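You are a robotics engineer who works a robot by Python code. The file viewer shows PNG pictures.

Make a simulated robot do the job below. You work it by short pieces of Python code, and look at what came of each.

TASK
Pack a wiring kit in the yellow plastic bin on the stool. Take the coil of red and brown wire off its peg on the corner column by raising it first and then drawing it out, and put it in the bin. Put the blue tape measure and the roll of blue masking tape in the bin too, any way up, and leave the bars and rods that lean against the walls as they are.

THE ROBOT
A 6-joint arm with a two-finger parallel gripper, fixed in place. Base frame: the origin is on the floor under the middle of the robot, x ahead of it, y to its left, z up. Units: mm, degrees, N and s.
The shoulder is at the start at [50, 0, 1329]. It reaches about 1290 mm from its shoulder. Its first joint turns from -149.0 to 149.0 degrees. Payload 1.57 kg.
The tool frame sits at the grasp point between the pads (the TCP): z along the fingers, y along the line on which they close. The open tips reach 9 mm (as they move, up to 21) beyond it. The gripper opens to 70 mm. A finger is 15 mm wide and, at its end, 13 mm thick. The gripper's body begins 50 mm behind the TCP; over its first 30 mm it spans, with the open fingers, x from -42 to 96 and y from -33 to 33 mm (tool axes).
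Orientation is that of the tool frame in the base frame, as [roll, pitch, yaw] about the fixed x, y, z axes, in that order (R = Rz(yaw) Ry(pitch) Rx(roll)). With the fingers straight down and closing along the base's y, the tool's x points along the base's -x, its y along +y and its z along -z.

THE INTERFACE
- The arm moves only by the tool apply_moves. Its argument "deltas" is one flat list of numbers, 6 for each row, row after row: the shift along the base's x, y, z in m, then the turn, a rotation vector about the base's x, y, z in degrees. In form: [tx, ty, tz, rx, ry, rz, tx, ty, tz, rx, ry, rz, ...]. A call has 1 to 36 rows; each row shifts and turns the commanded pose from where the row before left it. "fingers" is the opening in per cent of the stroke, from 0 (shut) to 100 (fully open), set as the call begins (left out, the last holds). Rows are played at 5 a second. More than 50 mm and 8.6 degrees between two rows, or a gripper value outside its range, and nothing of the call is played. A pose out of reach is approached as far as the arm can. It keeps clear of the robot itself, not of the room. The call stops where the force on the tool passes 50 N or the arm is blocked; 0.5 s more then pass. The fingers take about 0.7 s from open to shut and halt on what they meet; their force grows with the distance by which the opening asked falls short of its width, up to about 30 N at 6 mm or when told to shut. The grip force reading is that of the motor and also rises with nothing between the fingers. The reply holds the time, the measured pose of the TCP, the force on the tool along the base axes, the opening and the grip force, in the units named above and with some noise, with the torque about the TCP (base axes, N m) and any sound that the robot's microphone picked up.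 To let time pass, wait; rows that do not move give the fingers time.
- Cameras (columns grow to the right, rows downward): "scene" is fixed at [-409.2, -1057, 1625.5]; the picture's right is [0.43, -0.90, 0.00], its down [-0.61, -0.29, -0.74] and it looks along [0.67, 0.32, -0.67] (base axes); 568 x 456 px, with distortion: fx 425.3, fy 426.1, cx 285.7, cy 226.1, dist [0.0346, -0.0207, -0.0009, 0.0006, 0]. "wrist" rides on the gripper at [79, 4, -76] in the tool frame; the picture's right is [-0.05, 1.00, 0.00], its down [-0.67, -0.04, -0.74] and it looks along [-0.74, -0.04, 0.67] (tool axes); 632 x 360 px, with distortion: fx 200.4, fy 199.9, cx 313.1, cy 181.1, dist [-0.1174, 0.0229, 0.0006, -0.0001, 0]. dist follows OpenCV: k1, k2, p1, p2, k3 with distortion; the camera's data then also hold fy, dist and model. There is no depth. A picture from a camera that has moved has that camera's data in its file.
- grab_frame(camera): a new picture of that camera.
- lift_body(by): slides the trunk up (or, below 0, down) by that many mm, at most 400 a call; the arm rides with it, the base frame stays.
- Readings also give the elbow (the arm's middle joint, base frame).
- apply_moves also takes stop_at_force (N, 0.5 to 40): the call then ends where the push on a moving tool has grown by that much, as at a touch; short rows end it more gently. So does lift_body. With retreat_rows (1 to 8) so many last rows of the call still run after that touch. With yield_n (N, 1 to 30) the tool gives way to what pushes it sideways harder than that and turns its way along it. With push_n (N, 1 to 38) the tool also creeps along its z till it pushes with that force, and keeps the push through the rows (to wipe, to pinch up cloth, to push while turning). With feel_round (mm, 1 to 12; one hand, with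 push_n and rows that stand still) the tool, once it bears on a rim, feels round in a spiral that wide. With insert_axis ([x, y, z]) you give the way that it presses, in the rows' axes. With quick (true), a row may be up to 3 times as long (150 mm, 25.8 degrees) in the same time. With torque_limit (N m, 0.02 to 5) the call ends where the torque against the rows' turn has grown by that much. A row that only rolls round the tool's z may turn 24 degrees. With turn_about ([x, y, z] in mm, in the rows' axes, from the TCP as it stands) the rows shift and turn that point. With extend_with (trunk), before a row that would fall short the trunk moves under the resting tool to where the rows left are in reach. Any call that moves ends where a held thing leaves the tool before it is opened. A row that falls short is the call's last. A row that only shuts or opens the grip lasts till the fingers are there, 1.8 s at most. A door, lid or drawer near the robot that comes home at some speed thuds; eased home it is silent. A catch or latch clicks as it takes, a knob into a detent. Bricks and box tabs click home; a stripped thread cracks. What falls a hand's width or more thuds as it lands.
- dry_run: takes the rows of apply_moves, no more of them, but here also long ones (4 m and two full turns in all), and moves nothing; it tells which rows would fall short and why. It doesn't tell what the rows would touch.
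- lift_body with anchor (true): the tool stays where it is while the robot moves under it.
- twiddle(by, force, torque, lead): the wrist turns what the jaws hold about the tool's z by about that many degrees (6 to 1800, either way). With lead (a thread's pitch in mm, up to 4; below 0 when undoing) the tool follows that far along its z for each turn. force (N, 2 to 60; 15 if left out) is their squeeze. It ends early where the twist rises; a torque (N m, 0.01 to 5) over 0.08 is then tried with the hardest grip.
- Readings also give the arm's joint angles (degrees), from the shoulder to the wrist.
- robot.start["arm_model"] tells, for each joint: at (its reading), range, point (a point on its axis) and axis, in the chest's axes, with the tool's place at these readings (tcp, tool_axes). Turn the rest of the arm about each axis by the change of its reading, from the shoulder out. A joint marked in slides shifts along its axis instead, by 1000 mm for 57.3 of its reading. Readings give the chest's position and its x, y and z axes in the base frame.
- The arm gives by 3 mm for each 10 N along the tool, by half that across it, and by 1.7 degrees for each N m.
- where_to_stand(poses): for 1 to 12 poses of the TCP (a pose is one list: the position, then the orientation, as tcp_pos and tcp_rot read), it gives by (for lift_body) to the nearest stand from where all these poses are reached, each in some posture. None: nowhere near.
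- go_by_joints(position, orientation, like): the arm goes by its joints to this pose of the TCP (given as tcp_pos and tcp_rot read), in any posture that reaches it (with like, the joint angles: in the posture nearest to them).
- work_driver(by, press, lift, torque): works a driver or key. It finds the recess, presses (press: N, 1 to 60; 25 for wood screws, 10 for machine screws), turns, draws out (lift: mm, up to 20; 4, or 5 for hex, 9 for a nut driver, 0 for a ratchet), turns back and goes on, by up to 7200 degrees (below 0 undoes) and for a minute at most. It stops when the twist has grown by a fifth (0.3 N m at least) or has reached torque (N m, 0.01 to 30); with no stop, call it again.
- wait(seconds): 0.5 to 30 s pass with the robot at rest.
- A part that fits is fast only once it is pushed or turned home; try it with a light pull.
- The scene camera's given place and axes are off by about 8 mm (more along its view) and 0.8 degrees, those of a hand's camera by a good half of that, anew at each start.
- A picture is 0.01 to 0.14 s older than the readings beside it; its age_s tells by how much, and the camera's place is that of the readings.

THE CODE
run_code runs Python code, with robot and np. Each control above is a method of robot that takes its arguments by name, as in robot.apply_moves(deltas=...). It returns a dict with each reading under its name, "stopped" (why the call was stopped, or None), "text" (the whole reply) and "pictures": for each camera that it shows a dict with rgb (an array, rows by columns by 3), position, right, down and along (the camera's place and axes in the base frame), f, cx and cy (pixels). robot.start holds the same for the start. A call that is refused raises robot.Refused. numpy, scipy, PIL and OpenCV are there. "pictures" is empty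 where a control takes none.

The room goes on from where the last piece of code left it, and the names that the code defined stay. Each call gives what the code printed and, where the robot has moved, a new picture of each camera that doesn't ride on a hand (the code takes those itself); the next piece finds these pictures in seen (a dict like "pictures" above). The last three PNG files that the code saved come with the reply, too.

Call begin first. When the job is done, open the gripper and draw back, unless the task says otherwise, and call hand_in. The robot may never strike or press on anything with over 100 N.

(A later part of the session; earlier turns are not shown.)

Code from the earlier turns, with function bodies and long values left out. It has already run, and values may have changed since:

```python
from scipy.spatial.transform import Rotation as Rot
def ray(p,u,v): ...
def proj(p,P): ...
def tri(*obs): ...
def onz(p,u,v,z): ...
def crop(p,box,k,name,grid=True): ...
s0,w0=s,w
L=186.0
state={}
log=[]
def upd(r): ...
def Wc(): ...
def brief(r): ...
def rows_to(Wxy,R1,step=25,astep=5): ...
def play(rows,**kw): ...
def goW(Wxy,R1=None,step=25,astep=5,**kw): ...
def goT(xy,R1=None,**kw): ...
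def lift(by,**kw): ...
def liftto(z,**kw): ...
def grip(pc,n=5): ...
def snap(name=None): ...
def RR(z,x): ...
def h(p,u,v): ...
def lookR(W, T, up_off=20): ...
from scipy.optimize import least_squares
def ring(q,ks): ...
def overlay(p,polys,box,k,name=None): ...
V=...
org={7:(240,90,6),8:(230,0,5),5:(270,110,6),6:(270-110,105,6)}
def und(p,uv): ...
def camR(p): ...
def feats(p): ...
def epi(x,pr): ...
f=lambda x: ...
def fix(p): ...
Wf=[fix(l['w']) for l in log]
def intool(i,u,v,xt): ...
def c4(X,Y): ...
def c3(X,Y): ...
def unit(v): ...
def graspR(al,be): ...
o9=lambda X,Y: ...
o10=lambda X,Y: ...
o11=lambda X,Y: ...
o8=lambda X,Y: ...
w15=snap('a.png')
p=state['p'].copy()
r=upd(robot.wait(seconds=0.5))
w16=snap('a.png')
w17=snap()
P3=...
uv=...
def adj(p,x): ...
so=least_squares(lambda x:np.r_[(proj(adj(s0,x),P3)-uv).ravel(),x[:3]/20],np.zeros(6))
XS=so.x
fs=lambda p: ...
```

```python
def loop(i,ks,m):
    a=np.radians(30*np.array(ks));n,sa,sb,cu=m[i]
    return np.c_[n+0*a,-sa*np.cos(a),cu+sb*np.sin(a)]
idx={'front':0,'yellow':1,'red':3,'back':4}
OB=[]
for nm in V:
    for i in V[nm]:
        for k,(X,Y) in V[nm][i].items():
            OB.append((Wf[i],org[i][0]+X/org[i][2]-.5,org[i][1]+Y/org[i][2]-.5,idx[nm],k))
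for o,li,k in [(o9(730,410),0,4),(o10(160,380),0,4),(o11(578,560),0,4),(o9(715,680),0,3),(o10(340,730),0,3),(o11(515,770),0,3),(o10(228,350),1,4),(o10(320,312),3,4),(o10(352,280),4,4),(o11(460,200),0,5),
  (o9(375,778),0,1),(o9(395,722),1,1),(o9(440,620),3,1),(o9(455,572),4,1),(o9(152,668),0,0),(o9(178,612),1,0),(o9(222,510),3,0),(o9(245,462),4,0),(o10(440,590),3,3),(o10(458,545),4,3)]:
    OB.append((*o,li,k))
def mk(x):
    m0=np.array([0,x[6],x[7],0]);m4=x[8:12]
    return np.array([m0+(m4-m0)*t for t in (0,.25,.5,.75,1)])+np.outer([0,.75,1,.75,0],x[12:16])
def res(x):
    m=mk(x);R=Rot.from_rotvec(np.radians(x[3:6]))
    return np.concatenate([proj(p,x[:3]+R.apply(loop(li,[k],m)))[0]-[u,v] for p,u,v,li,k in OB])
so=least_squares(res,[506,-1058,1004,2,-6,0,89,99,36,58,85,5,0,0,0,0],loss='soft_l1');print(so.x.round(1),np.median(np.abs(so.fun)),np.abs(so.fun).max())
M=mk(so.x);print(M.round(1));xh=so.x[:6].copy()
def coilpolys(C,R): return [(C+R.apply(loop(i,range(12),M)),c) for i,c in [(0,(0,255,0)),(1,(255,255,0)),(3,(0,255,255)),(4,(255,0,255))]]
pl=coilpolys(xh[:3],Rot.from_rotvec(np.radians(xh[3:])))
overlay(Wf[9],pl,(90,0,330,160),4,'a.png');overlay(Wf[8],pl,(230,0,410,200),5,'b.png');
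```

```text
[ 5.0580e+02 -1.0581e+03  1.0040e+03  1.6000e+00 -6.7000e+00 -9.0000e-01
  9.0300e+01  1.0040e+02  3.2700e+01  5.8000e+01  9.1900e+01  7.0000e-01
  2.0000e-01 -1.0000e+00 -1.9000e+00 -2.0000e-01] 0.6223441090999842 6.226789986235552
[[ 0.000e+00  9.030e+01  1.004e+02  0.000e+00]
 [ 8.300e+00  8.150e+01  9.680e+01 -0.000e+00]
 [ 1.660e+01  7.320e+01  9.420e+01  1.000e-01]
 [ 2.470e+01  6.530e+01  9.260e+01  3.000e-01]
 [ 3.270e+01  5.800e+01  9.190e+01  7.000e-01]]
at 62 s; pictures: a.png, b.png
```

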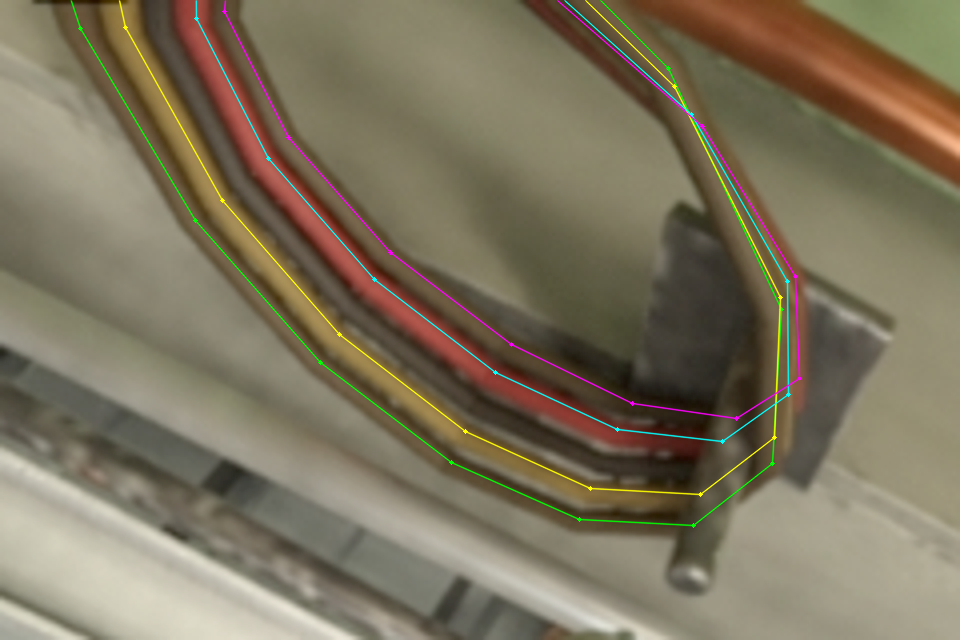

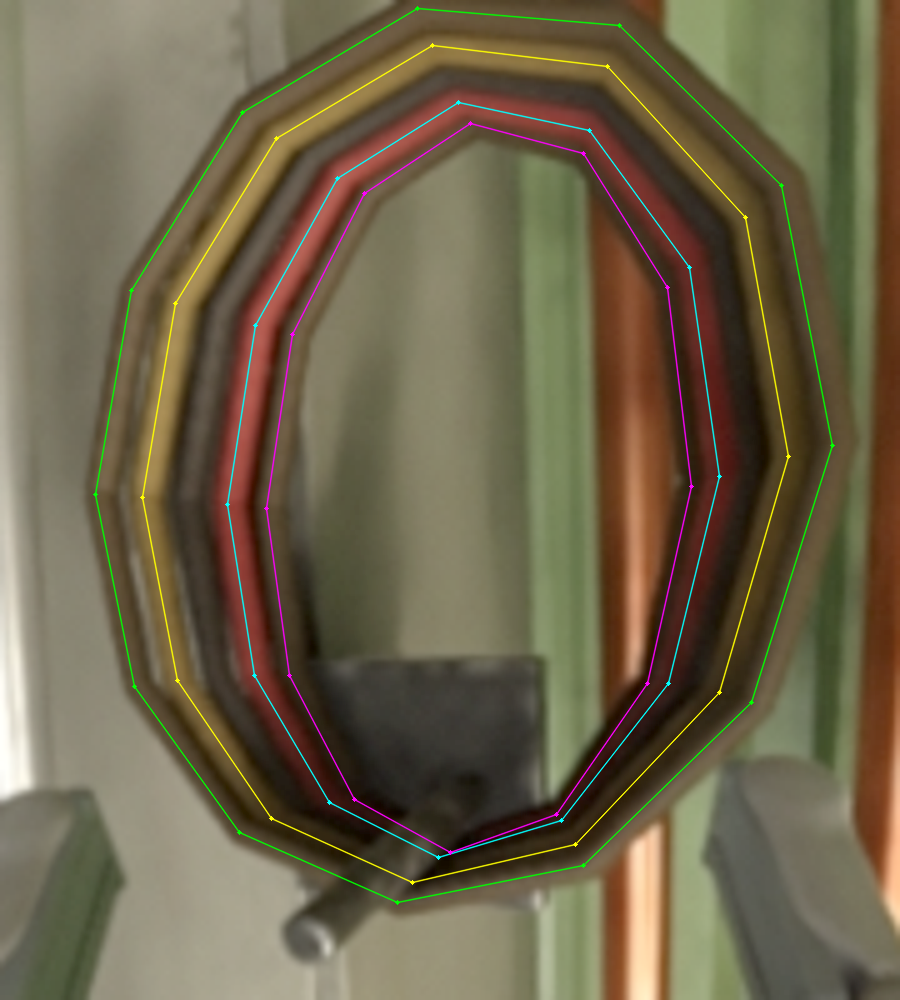

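```python
def toolcam(p,i):
    q=dict(p);R=log[i]['R'].inv()
    q['position']=R.apply(p['position']-log[i]['p'])
    for k in ('right','down','along'): q[k]=R.apply(p[k])
    return q
cw=toolcam(Wf[17],17);cs16=toolcam(fs(s0),16);cs17=toolcam(fs(s0),17)
ob=[(cw,X/3-.5,Y/3-.5,li,k) for X,Y,li,k in [(868,315,0,5),(940,560,0,4),(520,495,0,0),(530,465,1,0),(565,410,3,0),(595,385,4,0),(690,570,1,1),(710,505,3,1),(725,468,4,1),(420,290,3,11),(460,280,4,11),(325,135,4,10)]]
ob+=[(cs16,370+X/6-.5,100+Y/6-.5,li,k) for X,Y,li,k in [(665,560,1,0),(630,650,1,11),(530,718,1,10),(418,735,1,9),(305,712,1,8),(212,650,1,7),(600,600,3,11),(510,665,3,10),(412,688,3,9),(320,672,3,8),(252,620,3,7)]]
R0=log[13]['R'].inv()*Rot.from_rotvec(np.radians(xh[3:]));C0=log[13]['R'].inv().apply(xh[:3]-log[13]['p'])
def fitpose(ob,C0,R0):
    f=lambda x:np.concatenate([proj(p,C0+x[:3]+(Rot.from_rotvec(np.radians(x[3:]))*R0).apply(loop(li,[k],M)))[0]-[u,v] for p,u,v,li,k in ob])
    so=least_squares(f,np.zeros(6),loss='soft_l1');print(so.x.round(1),np.abs(so.fun).reshape(-1,2).max(1).round(1))
    return C0+so.x[:3],Rot.from_rotvec(np.radians(so.x[3:]))*R0
Ct,Rt=fitpose(ob,C0,R0);print(Ct,Rt.as_matrix().round(2))
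pl=coilpolys(Ct,Rt)
overlay(cw,pl,(0,0,380,240),3,'a.png');
cs17['rgb']=log[17]['s']['rgb'];overlay(cs17,pl,(170,110,300,230),7,'b.png');
```

```text
[7.7 0.6 4.4 3.9 1.9 7.5] [ 2.   6.4  2.2  4.   3.6  0.6  9.9  5.9  1.8  7.1  0.4  4.1 14.1 11.3
 14.5 15.  11.4 17.  11.1 11.9 11.2  8.8 14.5]
[ 20.11637412 -88.22469226  31.35712438] [[ 0.15  0.73 -0.67]
 [ 0.38  0.58  0.72]
 [ 0.91 -0.36 -0.19]]
at 62 s; pictures: a.png, b.png
```

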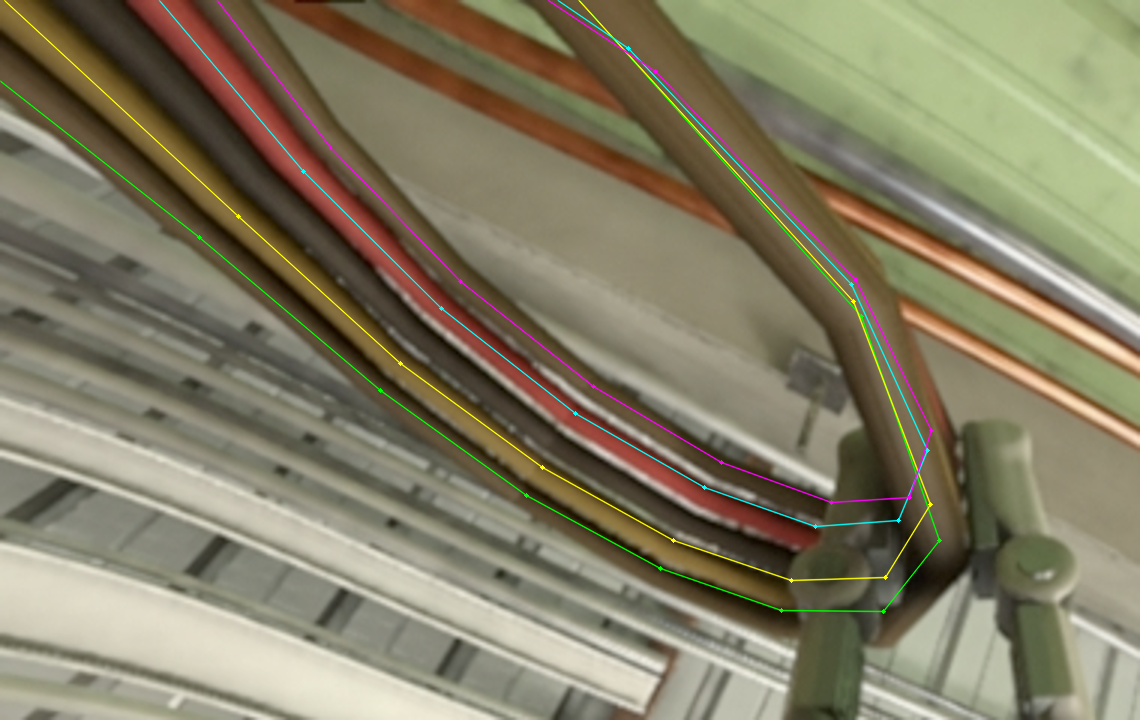

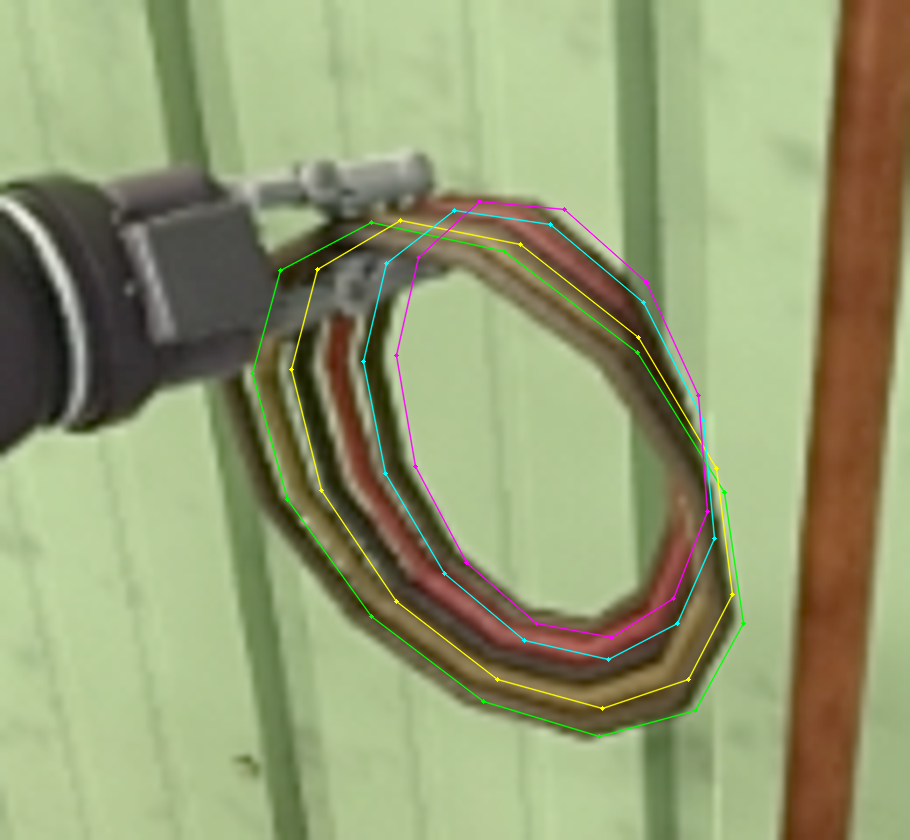

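```python
ob2=ob[:12]+[(p,u,v,li,(k-1)%12) for p,u,v,li,k in ob[12:]]
Ct,Rt=fitpose(ob2,C0,R0);print(Ct,Rt.as_matrix().round(2))
overlay(cs17,coilpolys(Ct,Rt),(170,110,300,230),7,'b.png');
def coilR(tilt,yaw=0,pitch=0):
    B=Rot.from_matrix(np.array([[0,0,-1],[1,0,0],[0,-1,0]]).T)
    return Rot.from_euler('x',pitch,degrees=True)*Rot.from_euler('y',-tilt,degrees=True)*Rot.from_euler('z',yaw,degrees=True)*B
def allpts(): return np.vstack([loop(i,range(12),M) for i in range(5)])
for tilt in (15,20,25):
  for yaw in (-12,0,12):
    Rc=coilR(tilt,yaw);P=Rc.apply(allpts())
    C=np.array([83+4.5-P[:,0].min(),-410-10-4.5-P[:,1].max(),634+4.5-P[:,2].min()])
    Rtool=Rc*Rt.inv();tcp=C-Rtool.apply(Ct);Wz=tcp-L*Rtool.as_matrix()[:,2]
    P=P+C
    print(tilt,yaw,'xmax',(P[:,0].max()+4.5).round(1),'zmax',P[:,2].max().round(1),'ymin',P[:,1].min().round(),'tcp',tcp.round(),'z',Rtool.as_matrix()[:,2].round(2),'x',Rtool.as_matrix()[:,0].round(2),'W',Wz.round(),'cam',(tcp+Rtool.apply([90,0,-60])).round())
```

```text
[9.7 1.4 1.6 2.7 1.5 7.6] [ 3.8  2.4  1.4  3.3  3.2  0.8  8.5  4.6  1.1  6.7  0.5  1.9 25.6 32.2
 34.7 30.7 27.3 33.9 27.9 28.5 23.6 23.3 30.5]
[ 22.09394792 -87.47370938  28.57667505] [[ 0.14  0.73 -0.67]
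 [ 0.4   0.57  0.72]
 [ 0.91 -0.36 -0.21]]
15 -12 xmax 262.6 zmax 708.1 ymin -621.0 tcp [ 200. -613.  686.] z [-0.07  0.28 -0.96] x [0.86 0.5  0.09] W [ 212. -666.  864.] cam [ 281. -586.  752.]
15 0 xmax 266.4 zmax 708.4 ymin -625.0 tcp [ 219. -608.  691.] z [-0.12  0.21 -0.97] x [0.74 0.67 0.06] W [ 241. -648.  871.] cam [ 293. -561.  754.]
15 12 xmax 262.6 zmax 708.1 ymin -621.0 tcp [ 233. -595.  695.] z [-0.15  0.13 -0.98] x [0.6  0.8  0.02] W [ 261. -620.  877.] cam [ 296. -531.  756.]
20 -12 xmax 258.0 zmax 719.5 ymin -621.0 tcp [ 197. -613.  693.] z [ 0.02  0.28 -0.96] x [0.85 0.5  0.16] W [ 194. -666.  871.] cam [ 273. -586.  765.]
20 0 xmax 261.7 zmax 719.9 ymin -625.0 tcp [ 216. -608.  699.] z [-0.03  0.21 -0.98] x [0.74 0.67 0.12] W [ 222. -648.  880.] cam [ 284. -561.  768.]
20 12 xmax 258.0 zmax 719.4 ymin -621.0 tcp [ 230. -595.  705.] z [-0.06  0.13 -0.99] x [0.59 0.8  0.07] W [ 242. -620.  888.] cam [ 287. -531.  770.]
25 -12 xmax 252.1 zmax 730.3 ymin -621.0 tcp [ 194. -613.  699.] z [ 0.1   0.28 -0.95] x [0.83 0.5  0.24] W [ 175. -666.  876.] cam [ 263. -586.  777.]
25 0 xmax 255.7 zmax 730.8 ymin -625.0 tcp [ 212. -608.  706.] z [ 0.05  0.21 -0.98] x [0.72 0.67 0.19] W [ 202. -648.  888.] cam [ 274. -561.  781.]
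25 12 xmax 252.1 zmax 730.2 ymin -621.0 tcp [ 225. -595.  713.] z [ 0.02  0.13 -0.99] x [0.58 0.8  0.12] W [ 221. -620.  898.] cam [ 276. -531.  784.]
at 62 s; pictures: b.png
```

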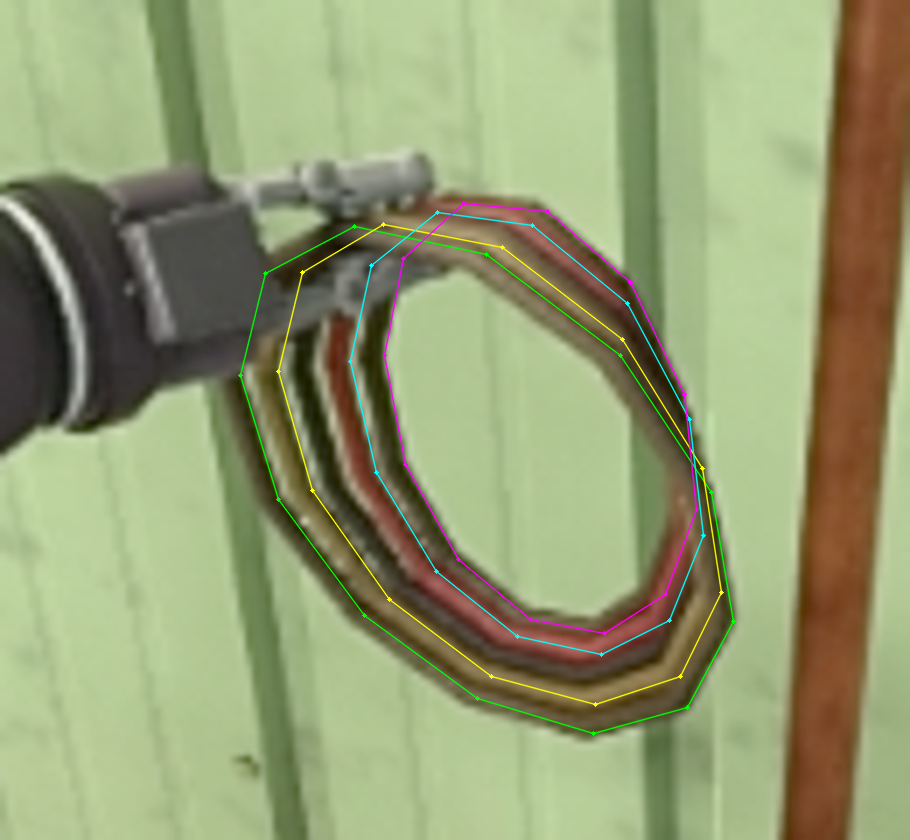

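```python
ob2=ob[:12]+[(p,u,v,li,(k+1)%12) for p,u,v,li,k in ob[12:]]
Ct,Rt=fitpose(ob2,C0,R0);print(Ct,Rt.as_matrix().round(2))
overlay(cs17,coilpolys(Ct,Rt),(170,110,300,230),7,'b.png');overlay(cw,coilpolys(Ct,Rt),(0,0,380,240),3,'a.png');
def plan(tilt,yaw,pitch=0,gap=10):
    Rc=coilR(tilt,yaw,pitch);P=Rc.apply(allpts())
    C=np.array([83+4.5-P[:,0].min(),-410-gap-4.5-P[:,1].max(),634+4.5-P[:,2].min()])
    Rtool=Rc*Rt.inv();tcp=C-Rtool.apply(Ct);Wz=tcp-L*Rtool.as_matrix()[:,2]
    P=P+C
    print(tilt,yaw,'xmax',(P[:,0].max()+4.5).round(1),'zmax',P[:,2].max().round(1),'ymin',P[:,1].min().round(),'tcp',tcp.round(),'z',Rtool.as_matrix()[:,2].round(2),'x',Rtool.as_matrix()[:,0].round(2),'W',Wz.round(),'cam',(tcp+Rtool.apply([90,0,-60])).round())
    return tcp,Rtool
for t in (15,20): plan(t,-12)
```

```text
[12.6  3.3 -2.5  2.5  1.6  7.8] [0.3 3.  0.6 1.6 1.9 1.7 7.4 3.9 1.2 4.1 2.4 3.5 4.1 1.5 1.7 0.7 0.9 1.8
 1.6 1.2 1.  0.8 1. ]
[ 25.02759946 -85.49421436  24.39570421] [[ 0.14  0.73 -0.67]
 [ 0.4   0.58  0.71]
 [ 0.91 -0.37 -0.22]]
15 -12 xmax 262.6 zmax 708.1 ymin -621.0 tcp [ 196. -612.  682.] z [-0.07  0.29 -0.96] x [0.86 0.5  0.09] W [ 209. -665.  860.] cam [ 278. -584.  748.]
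20 -12 xmax 258.0 zmax 719.5 ymin -621.0 tcp [ 194. -612.  688.] z [ 0.01  0.29 -0.96] x [0.85 0.5  0.16] W [ 191. -665.  867.] cam [ 270. -584.  761.]
at 62 s; pictures: b.png, a.png
```

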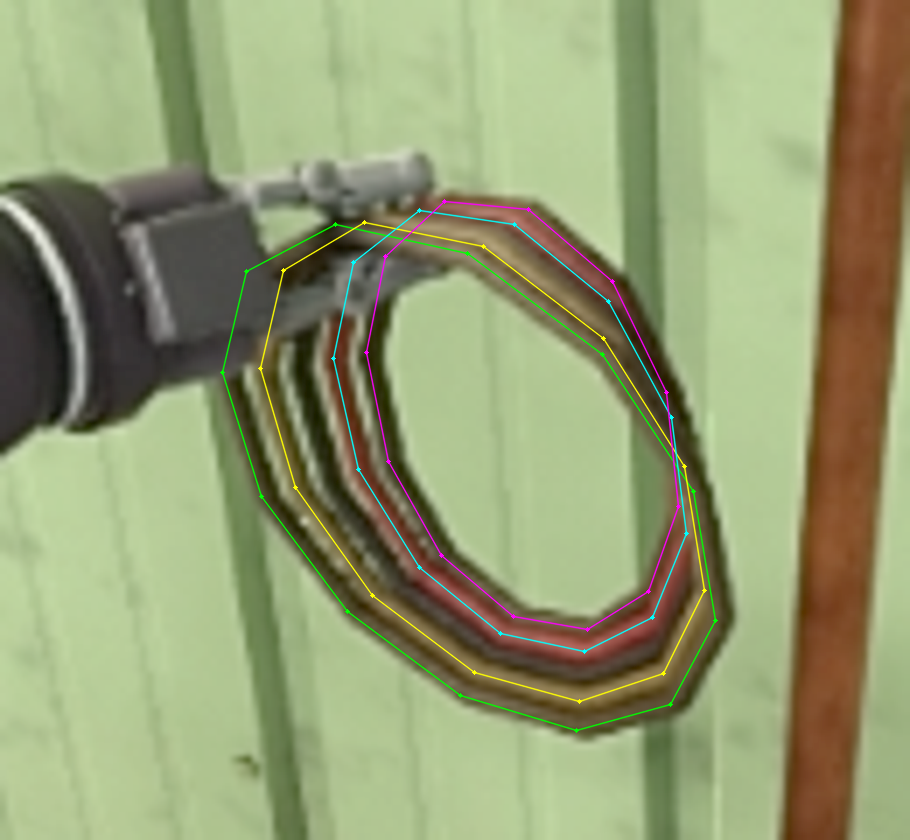

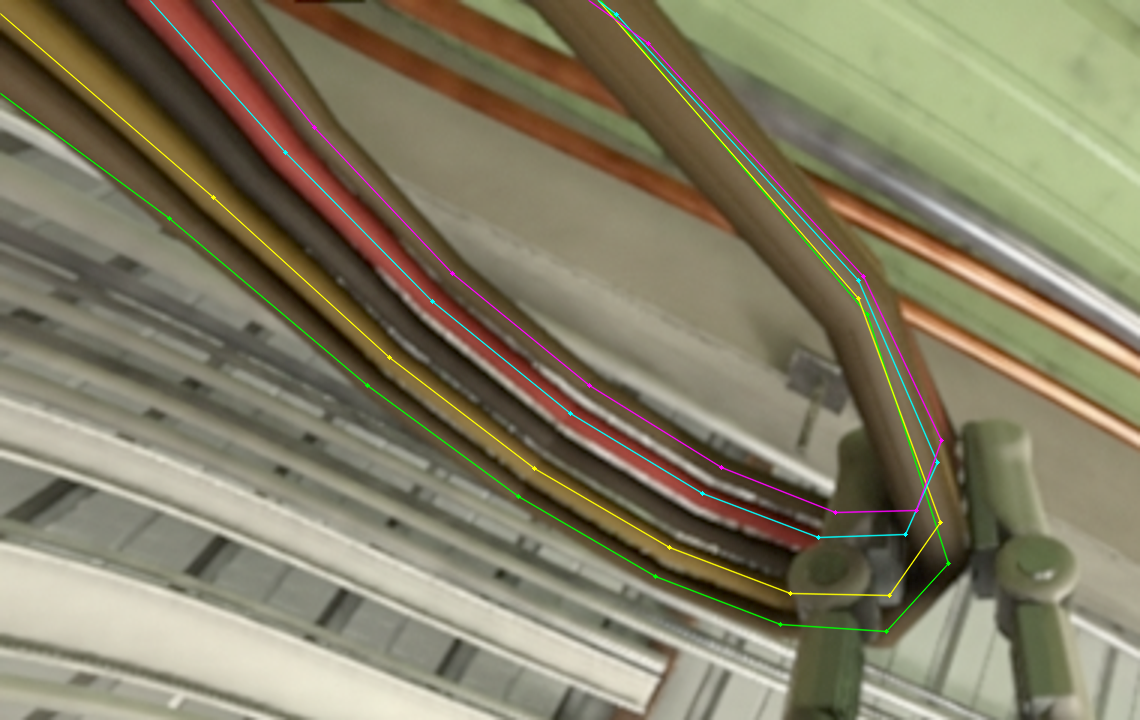

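```python
tcpF,RF=plan(20,-12,gap=12)
WF=tcpF-L*RF.as_matrix()[:,2]
rows=rows_to(WF,RF,step=10,astep=3.5)
p=state['p'].copy();R=state['R'];Wz=Wc()[2]
com=Ct+Rt.apply([15,0,0])
for i,r in enumerate(rows):
    p=p+np.array(r[:3])*1000;R=Rot.from_rotvec(np.radians(r[3:]))*R
    P=p+R.apply(Ct+Rt.apply(allpts()))
    if i%3==0: print(i,'low',(P[:,2].min()-Wz).round(),'com',(p+R.apply(com)).round(),'tq',(np.cross(com,R.inv().apply([0,0,-4.9]))/1000).round(2))
print(len(rows),robot.dry_run(deltas=[float(x) for r in rows[:36] for x in r])['text'],Wz)
```

```text
20 -12 xmax 258.0 zmax 719.5 ymin -623.0 tcp [ 194. -614.  688.] z [ 0.01  0.29 -0.96] x [0.85 0.5  0.16] W [ 191. -667.  867.] cam [ 270. -586.  761.]
0 low -227.0 com [ 242. -648. 1040.] tq [0.08 0.06 0.08]
3 low -252.0 com [ 234. -653. 1012.] tq [0.03 0.03 0.04]
6 low -275.0 com [ 225. -653.  988.] tq [-0.03 -0.01  0.01]
9 low -291.0 com [ 214. -648.  967.] tq [-0.09 -0.04 -0.02]
12 low -300.0 com [ 204. -638.  951.] tq [-0.14 -0.07 -0.05]
15 low -304.0 com [ 193. -625.  939.] tq [-0.2  -0.1  -0.06]
18 low -303.0 com [ 184. -610.  933.] tq [-0.25 -0.12 -0.07]
21 low -295.0 com [ 177. -592.  933.] tq [-0.3  -0.14 -0.08]
24 low -283.0 com [ 173. -573.  938.] tq [-0.34 -0.15 -0.07]
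27 low -265.0 com [ 171. -554.  948.] tq [-0.38 -0.16 -0.06]
30 low -244.0 com [ 172. -536.  963.] tq [-0.4  -0.16 -0.05]
33 every row is in reach 1167.4321504046002
at 62 s; pictures: scene
```

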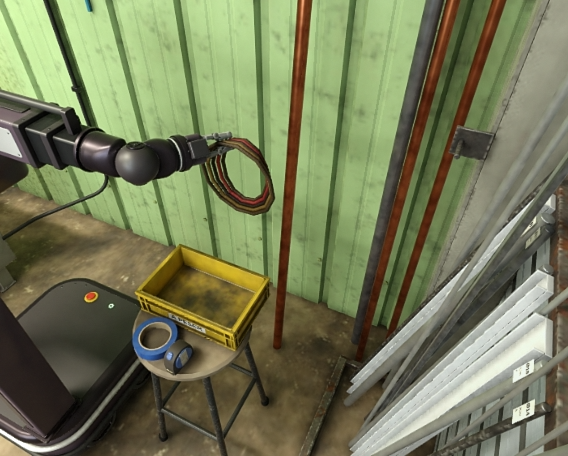

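```python
lift(-120,stop_at_force=8)
goW(WF,RF,step=10,astep=3.3)
r=upd(robot.wait(seconds=0.5));brief(r)
w18=snap();Wf.append(fix(w18))
pl=coilpolys(state['p']+state['R'].apply(Ct),state['R']*Rt)
overlay(Wf[18],pl,(0,0,632,360),2,'a.png');overlay(fs(log[18]['s']),pl,(120,170,300,360),5,'b.png');
```

```text
pos [228.8, -620.0, 1016.2] rot [101.3, 30.8, 73.0] F [-0.4, -1.4, -4.7] M [0.1, 0.13, 0.0] w 11.3 g 30.1 J [89.0, 0.0, 1.9, 2.1, 79.5, -66.5, -27.1] stop None
pos [193.3, -614.6, 870.0] rot [-166.3, -9.7, 30.5] F [-0.6, -0.3, -5.4] M [-0.42, -0.09, 0.02] w 11.7 g 29.9 J [78.1, 0.0, 5.7, 5.9, 4.8, -106.0, 70.9] stop None
   > joints allow a turn about the tool's z of: [100.0, -240.0]
pos [193.3, -614.6, 870.1] rot [-166.2, -9.5, 30.5] F [-0.6, -0.4, -4.4] M [-0.45, -0.11, 0.02] w 11.7 g 30.0 J [78.1, 0.0, 5.7, 5.9, 4.5, -106.1, 70.9] stop None
   > mean force: [0.18, 0.04, -4.96]
snap 18
at 78 s; pictures: scene, a.png, b.png
```

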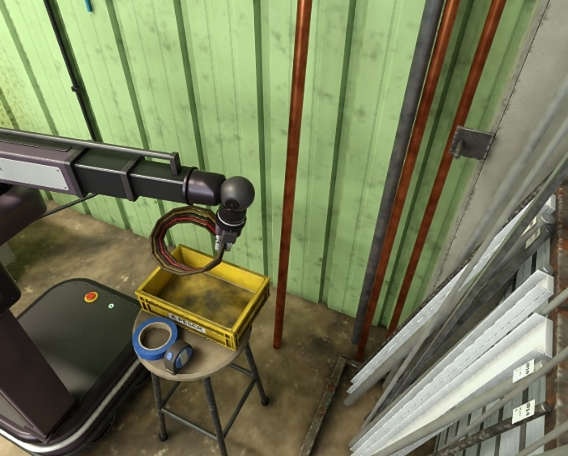

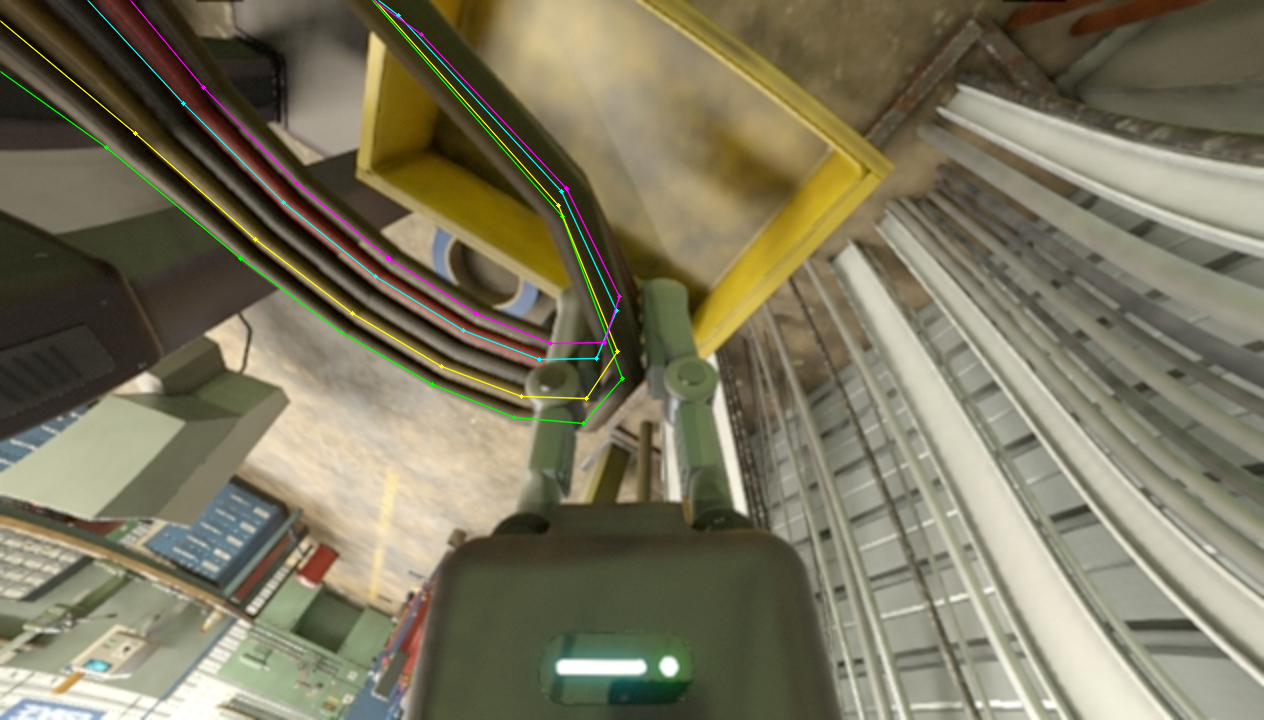

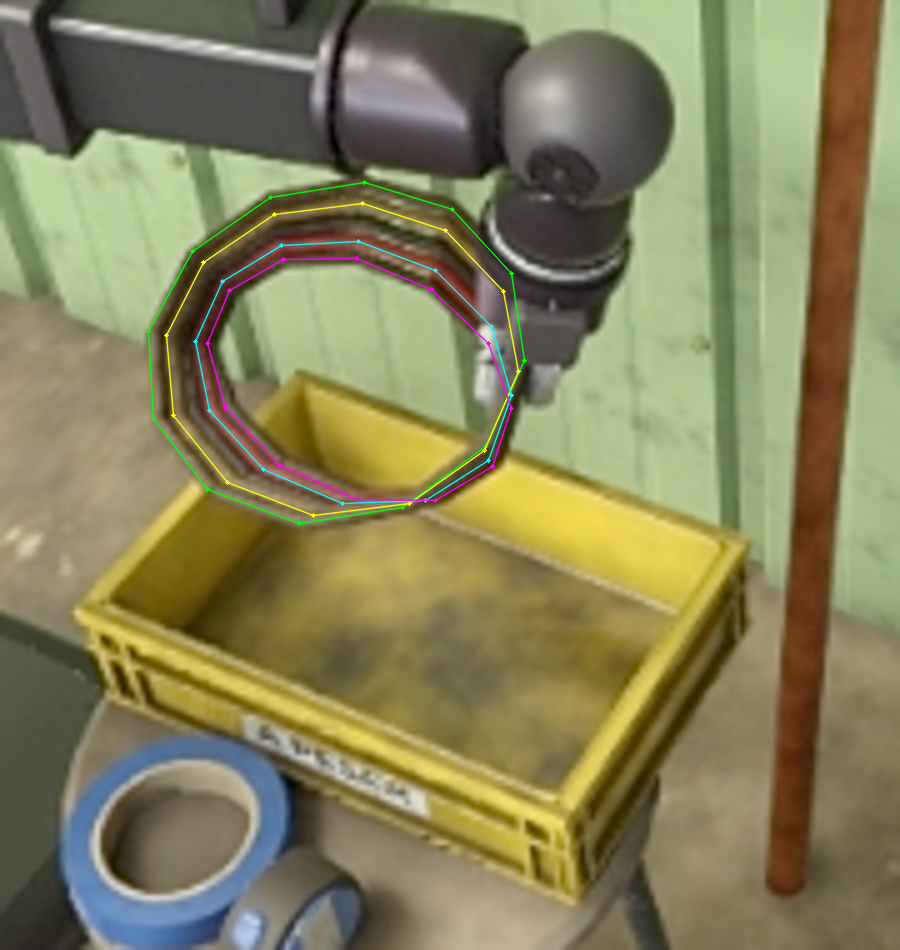

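```python
goT([197.5,-614],state['R'],step=5)
liftto(790)
liftto(735,stop_at_force=3)
w19=snap();Wf.append(fix(w19))
rimI=np.array([[83,-687,707],[263,-687,707],[263,-410,707],[83,-410,707.]])
pl=coilpolys(state['p']+state['R'].apply(Ct),state['R']*Rt)+[(rimI,(255,0,0))]
overlay(Wf[19],pl,(0,0,632,360),2,'a.png');overlay(fs(log[19]['s']),pl,(120,200,300,360),6,'b.png');
P=state['p']+state['R'].apply(Ct+Rt.apply(allpts()));print(P.min(0),P.max(0))
```

```text
pos [198.4, -614.9, 869.0] rot [-166.2, -9.5, 30.5] F [-0.5, -0.2, -5.2] M [-0.46, -0.12, 0.03] w 11.7 g 30.1 J [77.7, 0.0, 5.7, 5.9, 4.6, -106.1, 71.3] stop None
   > joints allow a turn about the tool's z of: [100.0, -240.0]
pos [198.7, -614.6, 790.8] rot [-166.1, -9.6, 30.5] F [-0.6, 0.0, -4.8] M [-0.43, -0.1, 0.0] w 11.7 g 30.2 J [77.7, 0.0, 5.8, 5.9, 4.7, -106.1, 71.3] stop None
pos [200.1, -614.9, 734.0] rot [-166.2, -9.5, 30.5] F [0.5, -0.8, -4.3] M [-0.45, -0.08, 0.02] w 11.7 g 29.3 J [77.7, 0.0, 5.8, 5.9, 4.7, -106.1, 71.3] stop None
snap 19
[  93.84892757 -623.68258548  683.99634563] [ 259.64164284 -427.40447444  765.20161228]
at 84 s; pictures: scene, a.png, b.png
```

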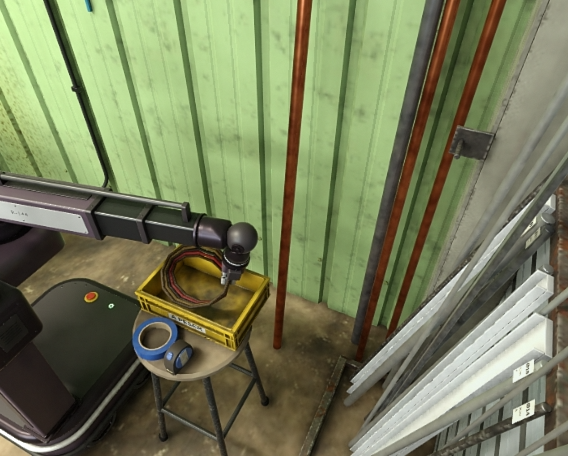

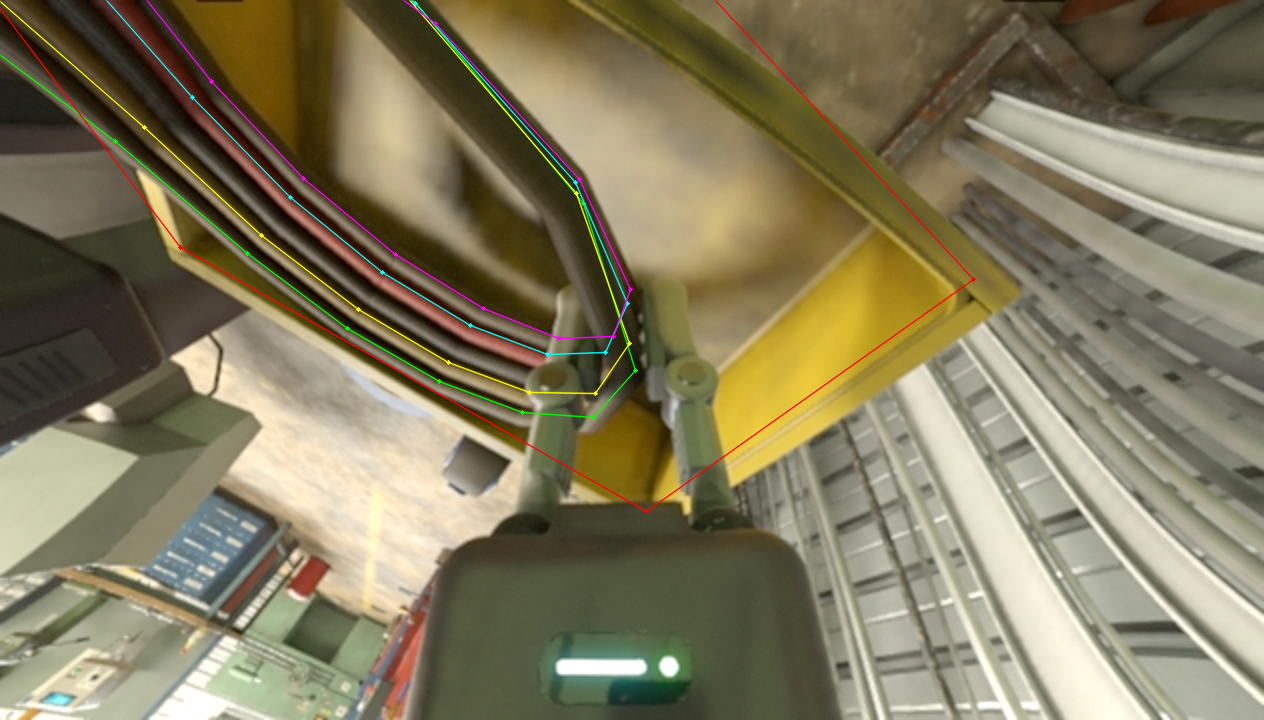

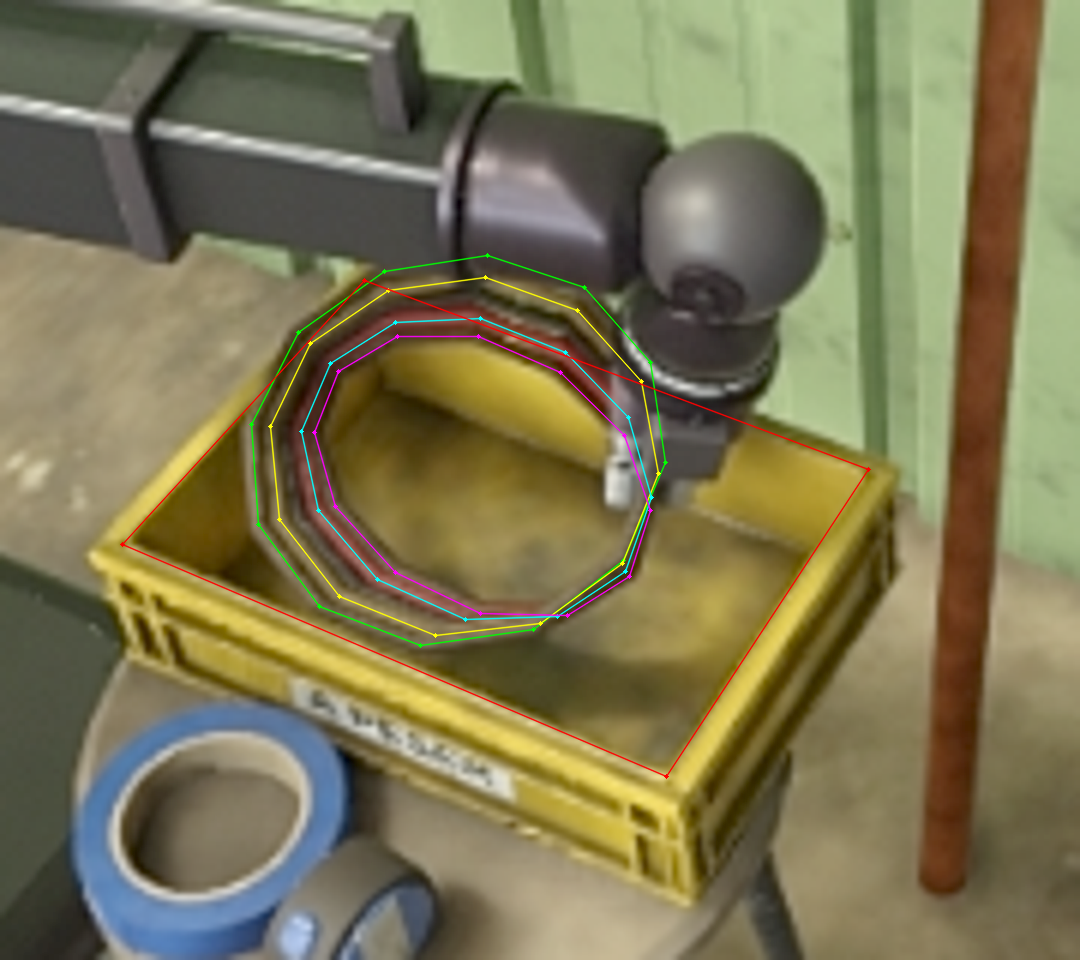

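```python
liftto(715,stop_at_force=2.5)
goT([196.5,-613],state['R'],step=2,stop_at_force=2.5)
liftto(680,stop_at_force=2.5)
r=upd(robot.wait(seconds=0.5));brief(r)
w20=snap();Wf.append(fix(w20))
def seg(P,n=20): return np.vstack([np.linspace(P[i],P[(i+1)%len(P)],n,endpoint=False) for i in range(len(P))])
pl=coilpolys(state['p']+state['R'].apply(Ct),state['R']*Rt)
overlay(Wf[20],[],(0,0,632,360),2,'a.png');overlay(fs(log[20]['s']),pl[:1]+[(rimI,(255,0,0))],(120,200,300,360),6,'b.png');
P=state['p']+state['R'].apply(Ct+Rt.apply(allpts()));print(P.min(0),P.max(0))
```

```text
pos [199.7, -613.1, 716.0] rot [-166.2, -9.5, 30.5] F [-0.2, 0.7, -5.2] M [-0.42, -0.1, 0.0] w 11.7 g 29.1 J [77.6, 0.0, 5.7, 5.9, 4.7, -106.1, 71.3] stop None
pos [195.8, -614.7, 715.9] rot [-166.2, -9.5, 30.5] F [-1.2, 0.4, -5.5] M [-0.43, -0.13, 0.0] w 11.7 g 29.8 J [78.0, 0.0, 5.7, 5.9, 4.6, -106.1, 71.0] stop None
   > joints allow a turn about the tool's z of: [100.0, -240.0]
pos [195.5, -614.3, 689.6] rot [-166.2, -9.6, 30.5] F [-0.1, 0.0, -4.9] M [-0.43, -0.09, -0.03] w 11.7 g 30.5 J [77.9, 0.0, 5.7, 5.9, 4.6, -106.1, 71.0] stop the force on the tool changed by as much as was asked; the commanded pose is now the measured one
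   > stopped: the force on the tool changed by as much as was asked; the commanded pose is now the measured one
pos [195.6, -614.6, 689.5] rot [-166.1, -9.6, 30.5] F [-0.2, 0.0, -4.7] M [-0.46, -0.08, -0.02] w 11.7 g 30.0 J [77.9, 0.0, 5.7, 5.9, 4.6, -106.2, 71.1] stop None
   > mean force: [-0.13, -0.05, -4.53]
snap 20
[  89.33604359 -623.38008087  639.58251084] [ 255.10154997 -427.12513684  720.90570689]
at 90 s; pictures: scene, a.png, b.png
```

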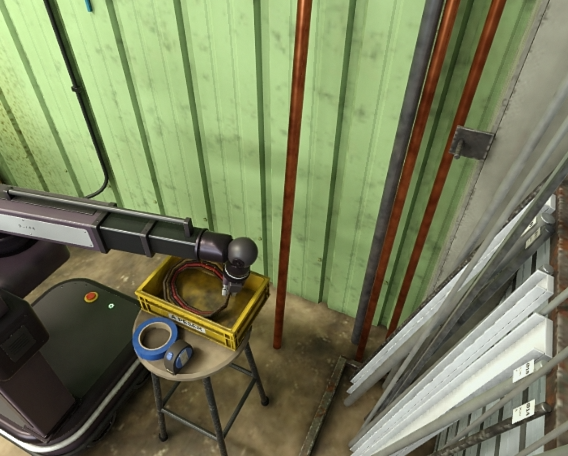

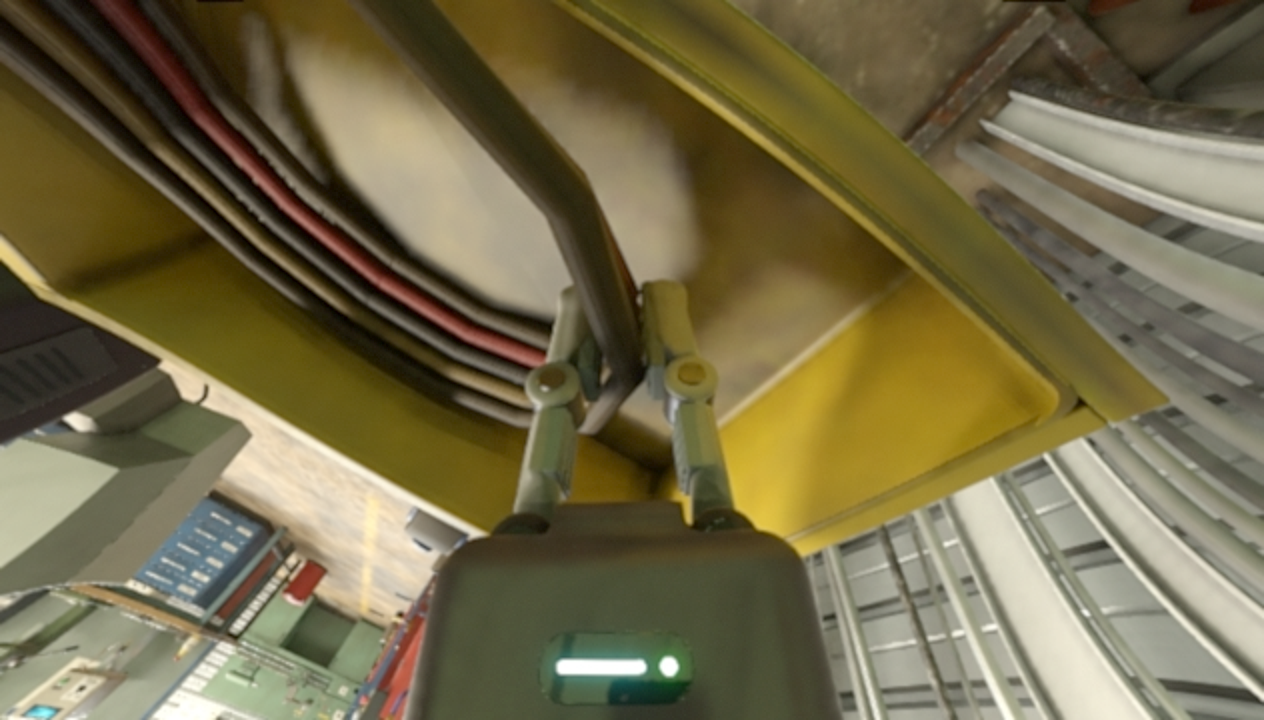

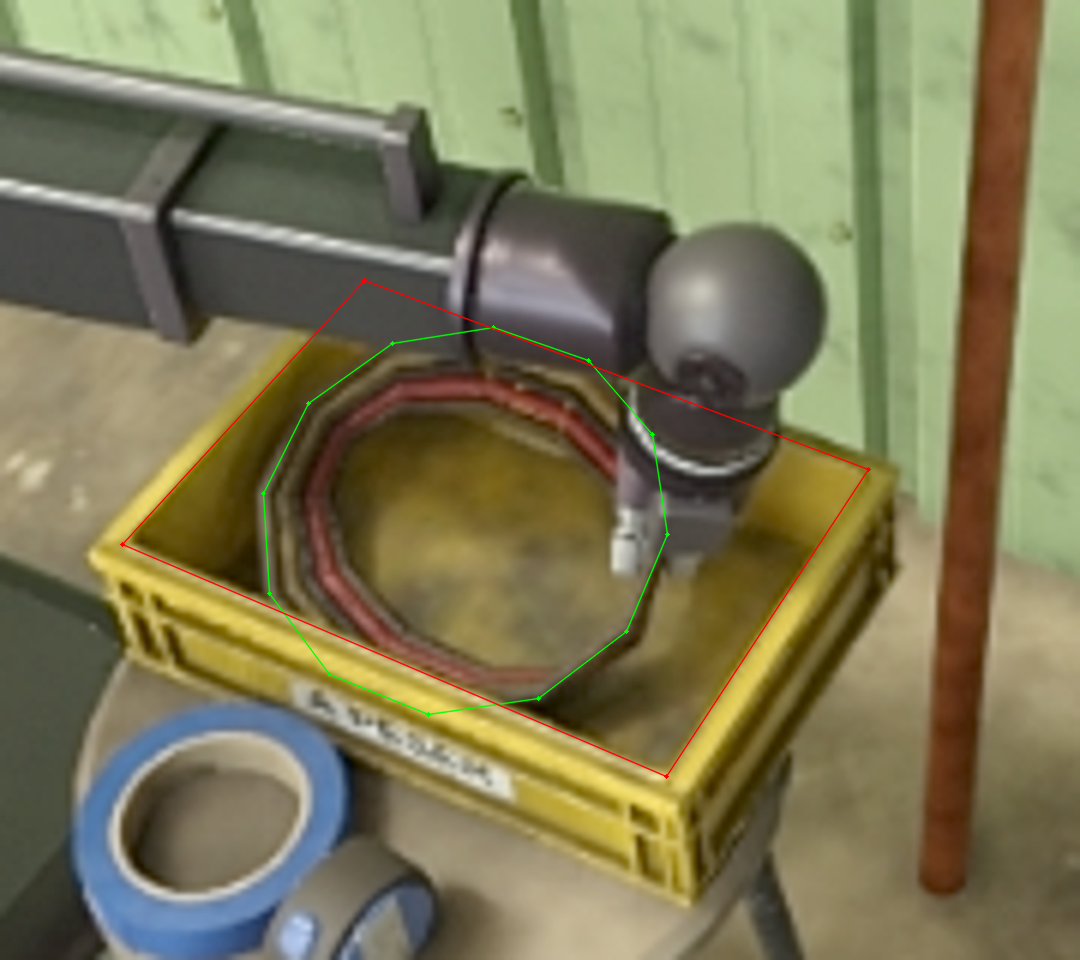

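```python
lift(5,stop_at_force=4)
R2=Rot.from_euler('y',3,degrees=True)*state['R']
goT([196.5,-608],R2,step=2,astep=1,stop_at_force=2.5)
liftto(676,stop_at_force=3.5)
r=upd(robot.wait(seconds=0.5));brief(r)
P=state['p']+state['R'].apply(Ct+Rt.apply(allpts()));print(P.min(0),P.max(0))
w21=snap('a.png');Wf.append(fix(w21))
```

```text
pos [196.2, -615.2, 695.0] rot [-166.2, -9.5, 30.5] F [-0.3, 0.4, -5.1] M [-0.42, -0.05, -0.01] w 11.7 g 29.8 J [77.9, 0.0, 5.7, 5.9, 4.6, -106.1, 71.1] stop None
pos [194.9, -606.3, 693.7] rot [-164.7, -6.9, 30.3] F [0.4, -0.1, -5.3] M [-0.41, -0.12, -0.04] w 11.7 g 29.3 J [77.0, 0.0, 5.6, 5.7, 1.9, -106.6, 72.0] stop None
   > joints allow a turn about the tool's z of: [100.0, -240.0]
pos [196.3, -607.4, 686.4] rot [-164.8, -6.9, 30.3] F [0.8, -0.8, -4.9] M [-0.4, -0.12, 0.0] w 11.7 g 29.8 J [77.1, 0.0, 5.6, 5.7, 2.0, -106.5, 72.0] stop the force on the tool changed by as much as was asked; the commanded pose is now the measured one
   > stopped: the force on the tool changed by as much as was asked; the commanded pose is now the measured one
pos [196.5, -607.6, 686.5] rot [-164.8, -6.9, 30.3] F [0.3, 0.4, -5.3] M [-0.45, -0.11, 0.01] w 11.7 g 30.3 J [77.0, 0.0, 5.6, 5.7, 2.0, -106.6, 72.0] stop None
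   > mean force: [0.21, 0.21, -5.26]
[  88.87157753 -616.39330068  639.91381075] [ 257.56193901 -420.08773786  714.45493868]
snap 21
at 94 s; pictures: scene, a.png
```

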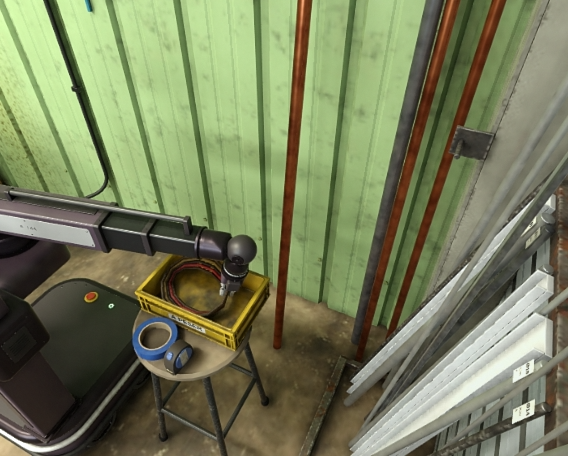

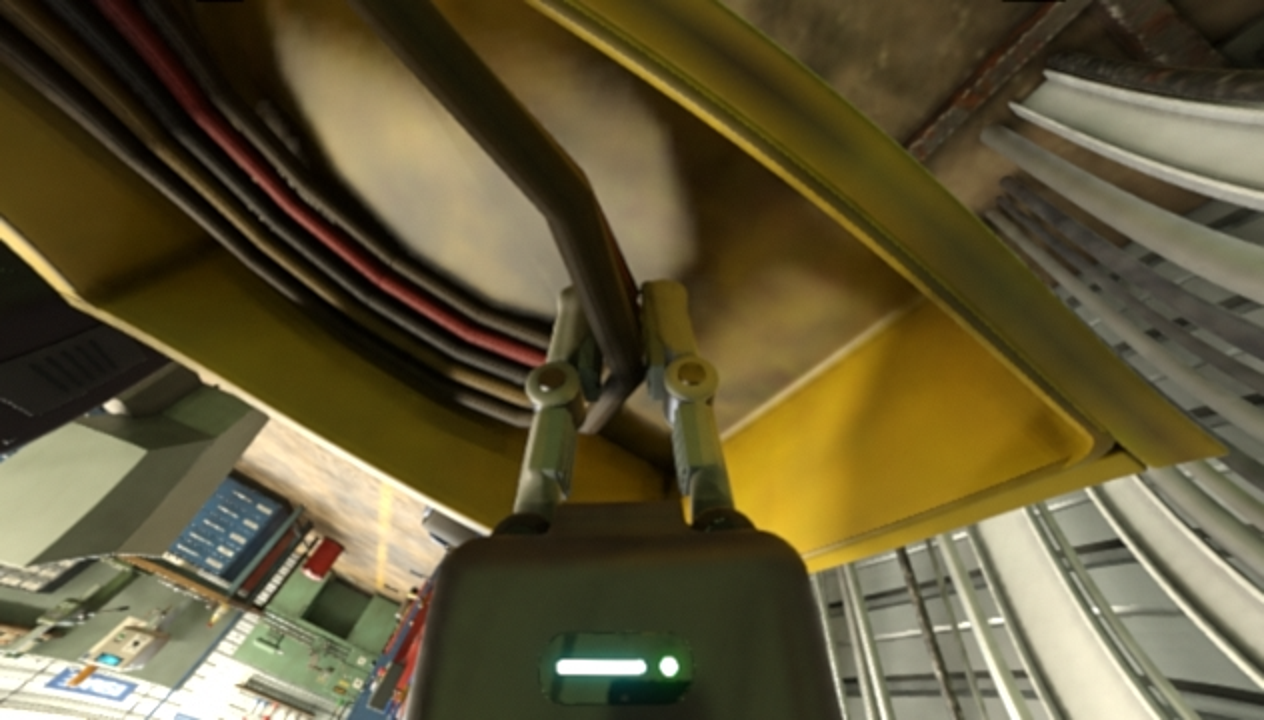

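```python
lift(-2.5)
r=upd(robot.wait(seconds=0.5));brief(r)
grip(25,5)
grip(70,5)
w22=snap('a.png');Wf.append(fix(w22))
```

```text
pos [197.0, -606.2, 684.6] rot [-164.4, -7.3, 30.3] F [0.5, 0.5, 0.0] M [-0.1, -0.16, -0.02] w 11.7 g 29.8 J [77.1, 0.0, 5.6, 5.8, 2.1, -107.2, 71.9] stop None
pos [197.0, -606.2, 684.7] rot [-164.4, -7.2, 30.3] F [0.6, 1.1, 1.0] M [-0.12, -0.13, 0.0] w 11.7 g 30.0 J [77.1, 0.0, 5.6, 5.8, 2.1, -107.1, 71.9] stop None
   > mean force: [0.87, 0.63, 0.17]
pos [196.9, -606.0, 684.2] rot [-164.3, -7.4, 30.3] F [0.9, -0.1, 0.5] M [-0.04, -0.04, 0.03] w 17.3 g 0.1 J [77.1, 0.0, 5.6, 5.8, 2.3, -107.2, 71.9] stop None
   > mean force: [-0.04, -0.12, -0.58]
   > joints allow a turn about the tool's z of: [100.0, -240.0]
pos [196.8, -606.0, 685.1] rot [-164.3, -7.4, 30.3] F [0.0, 0.0, -0.7] M [-0.01, -0.02, -0.01] w 49.1 g 0.0 J [77.1, 0.0, 5.6, 5.8, 2.3, -107.2, 71.9] stop None
   > mean force: [0.01, 0.05, 0.0]
   > joints allow a turn about the tool's z of: [100.0, -240.0]
snap 22
at 99 s; pictures: scene, a.png
```

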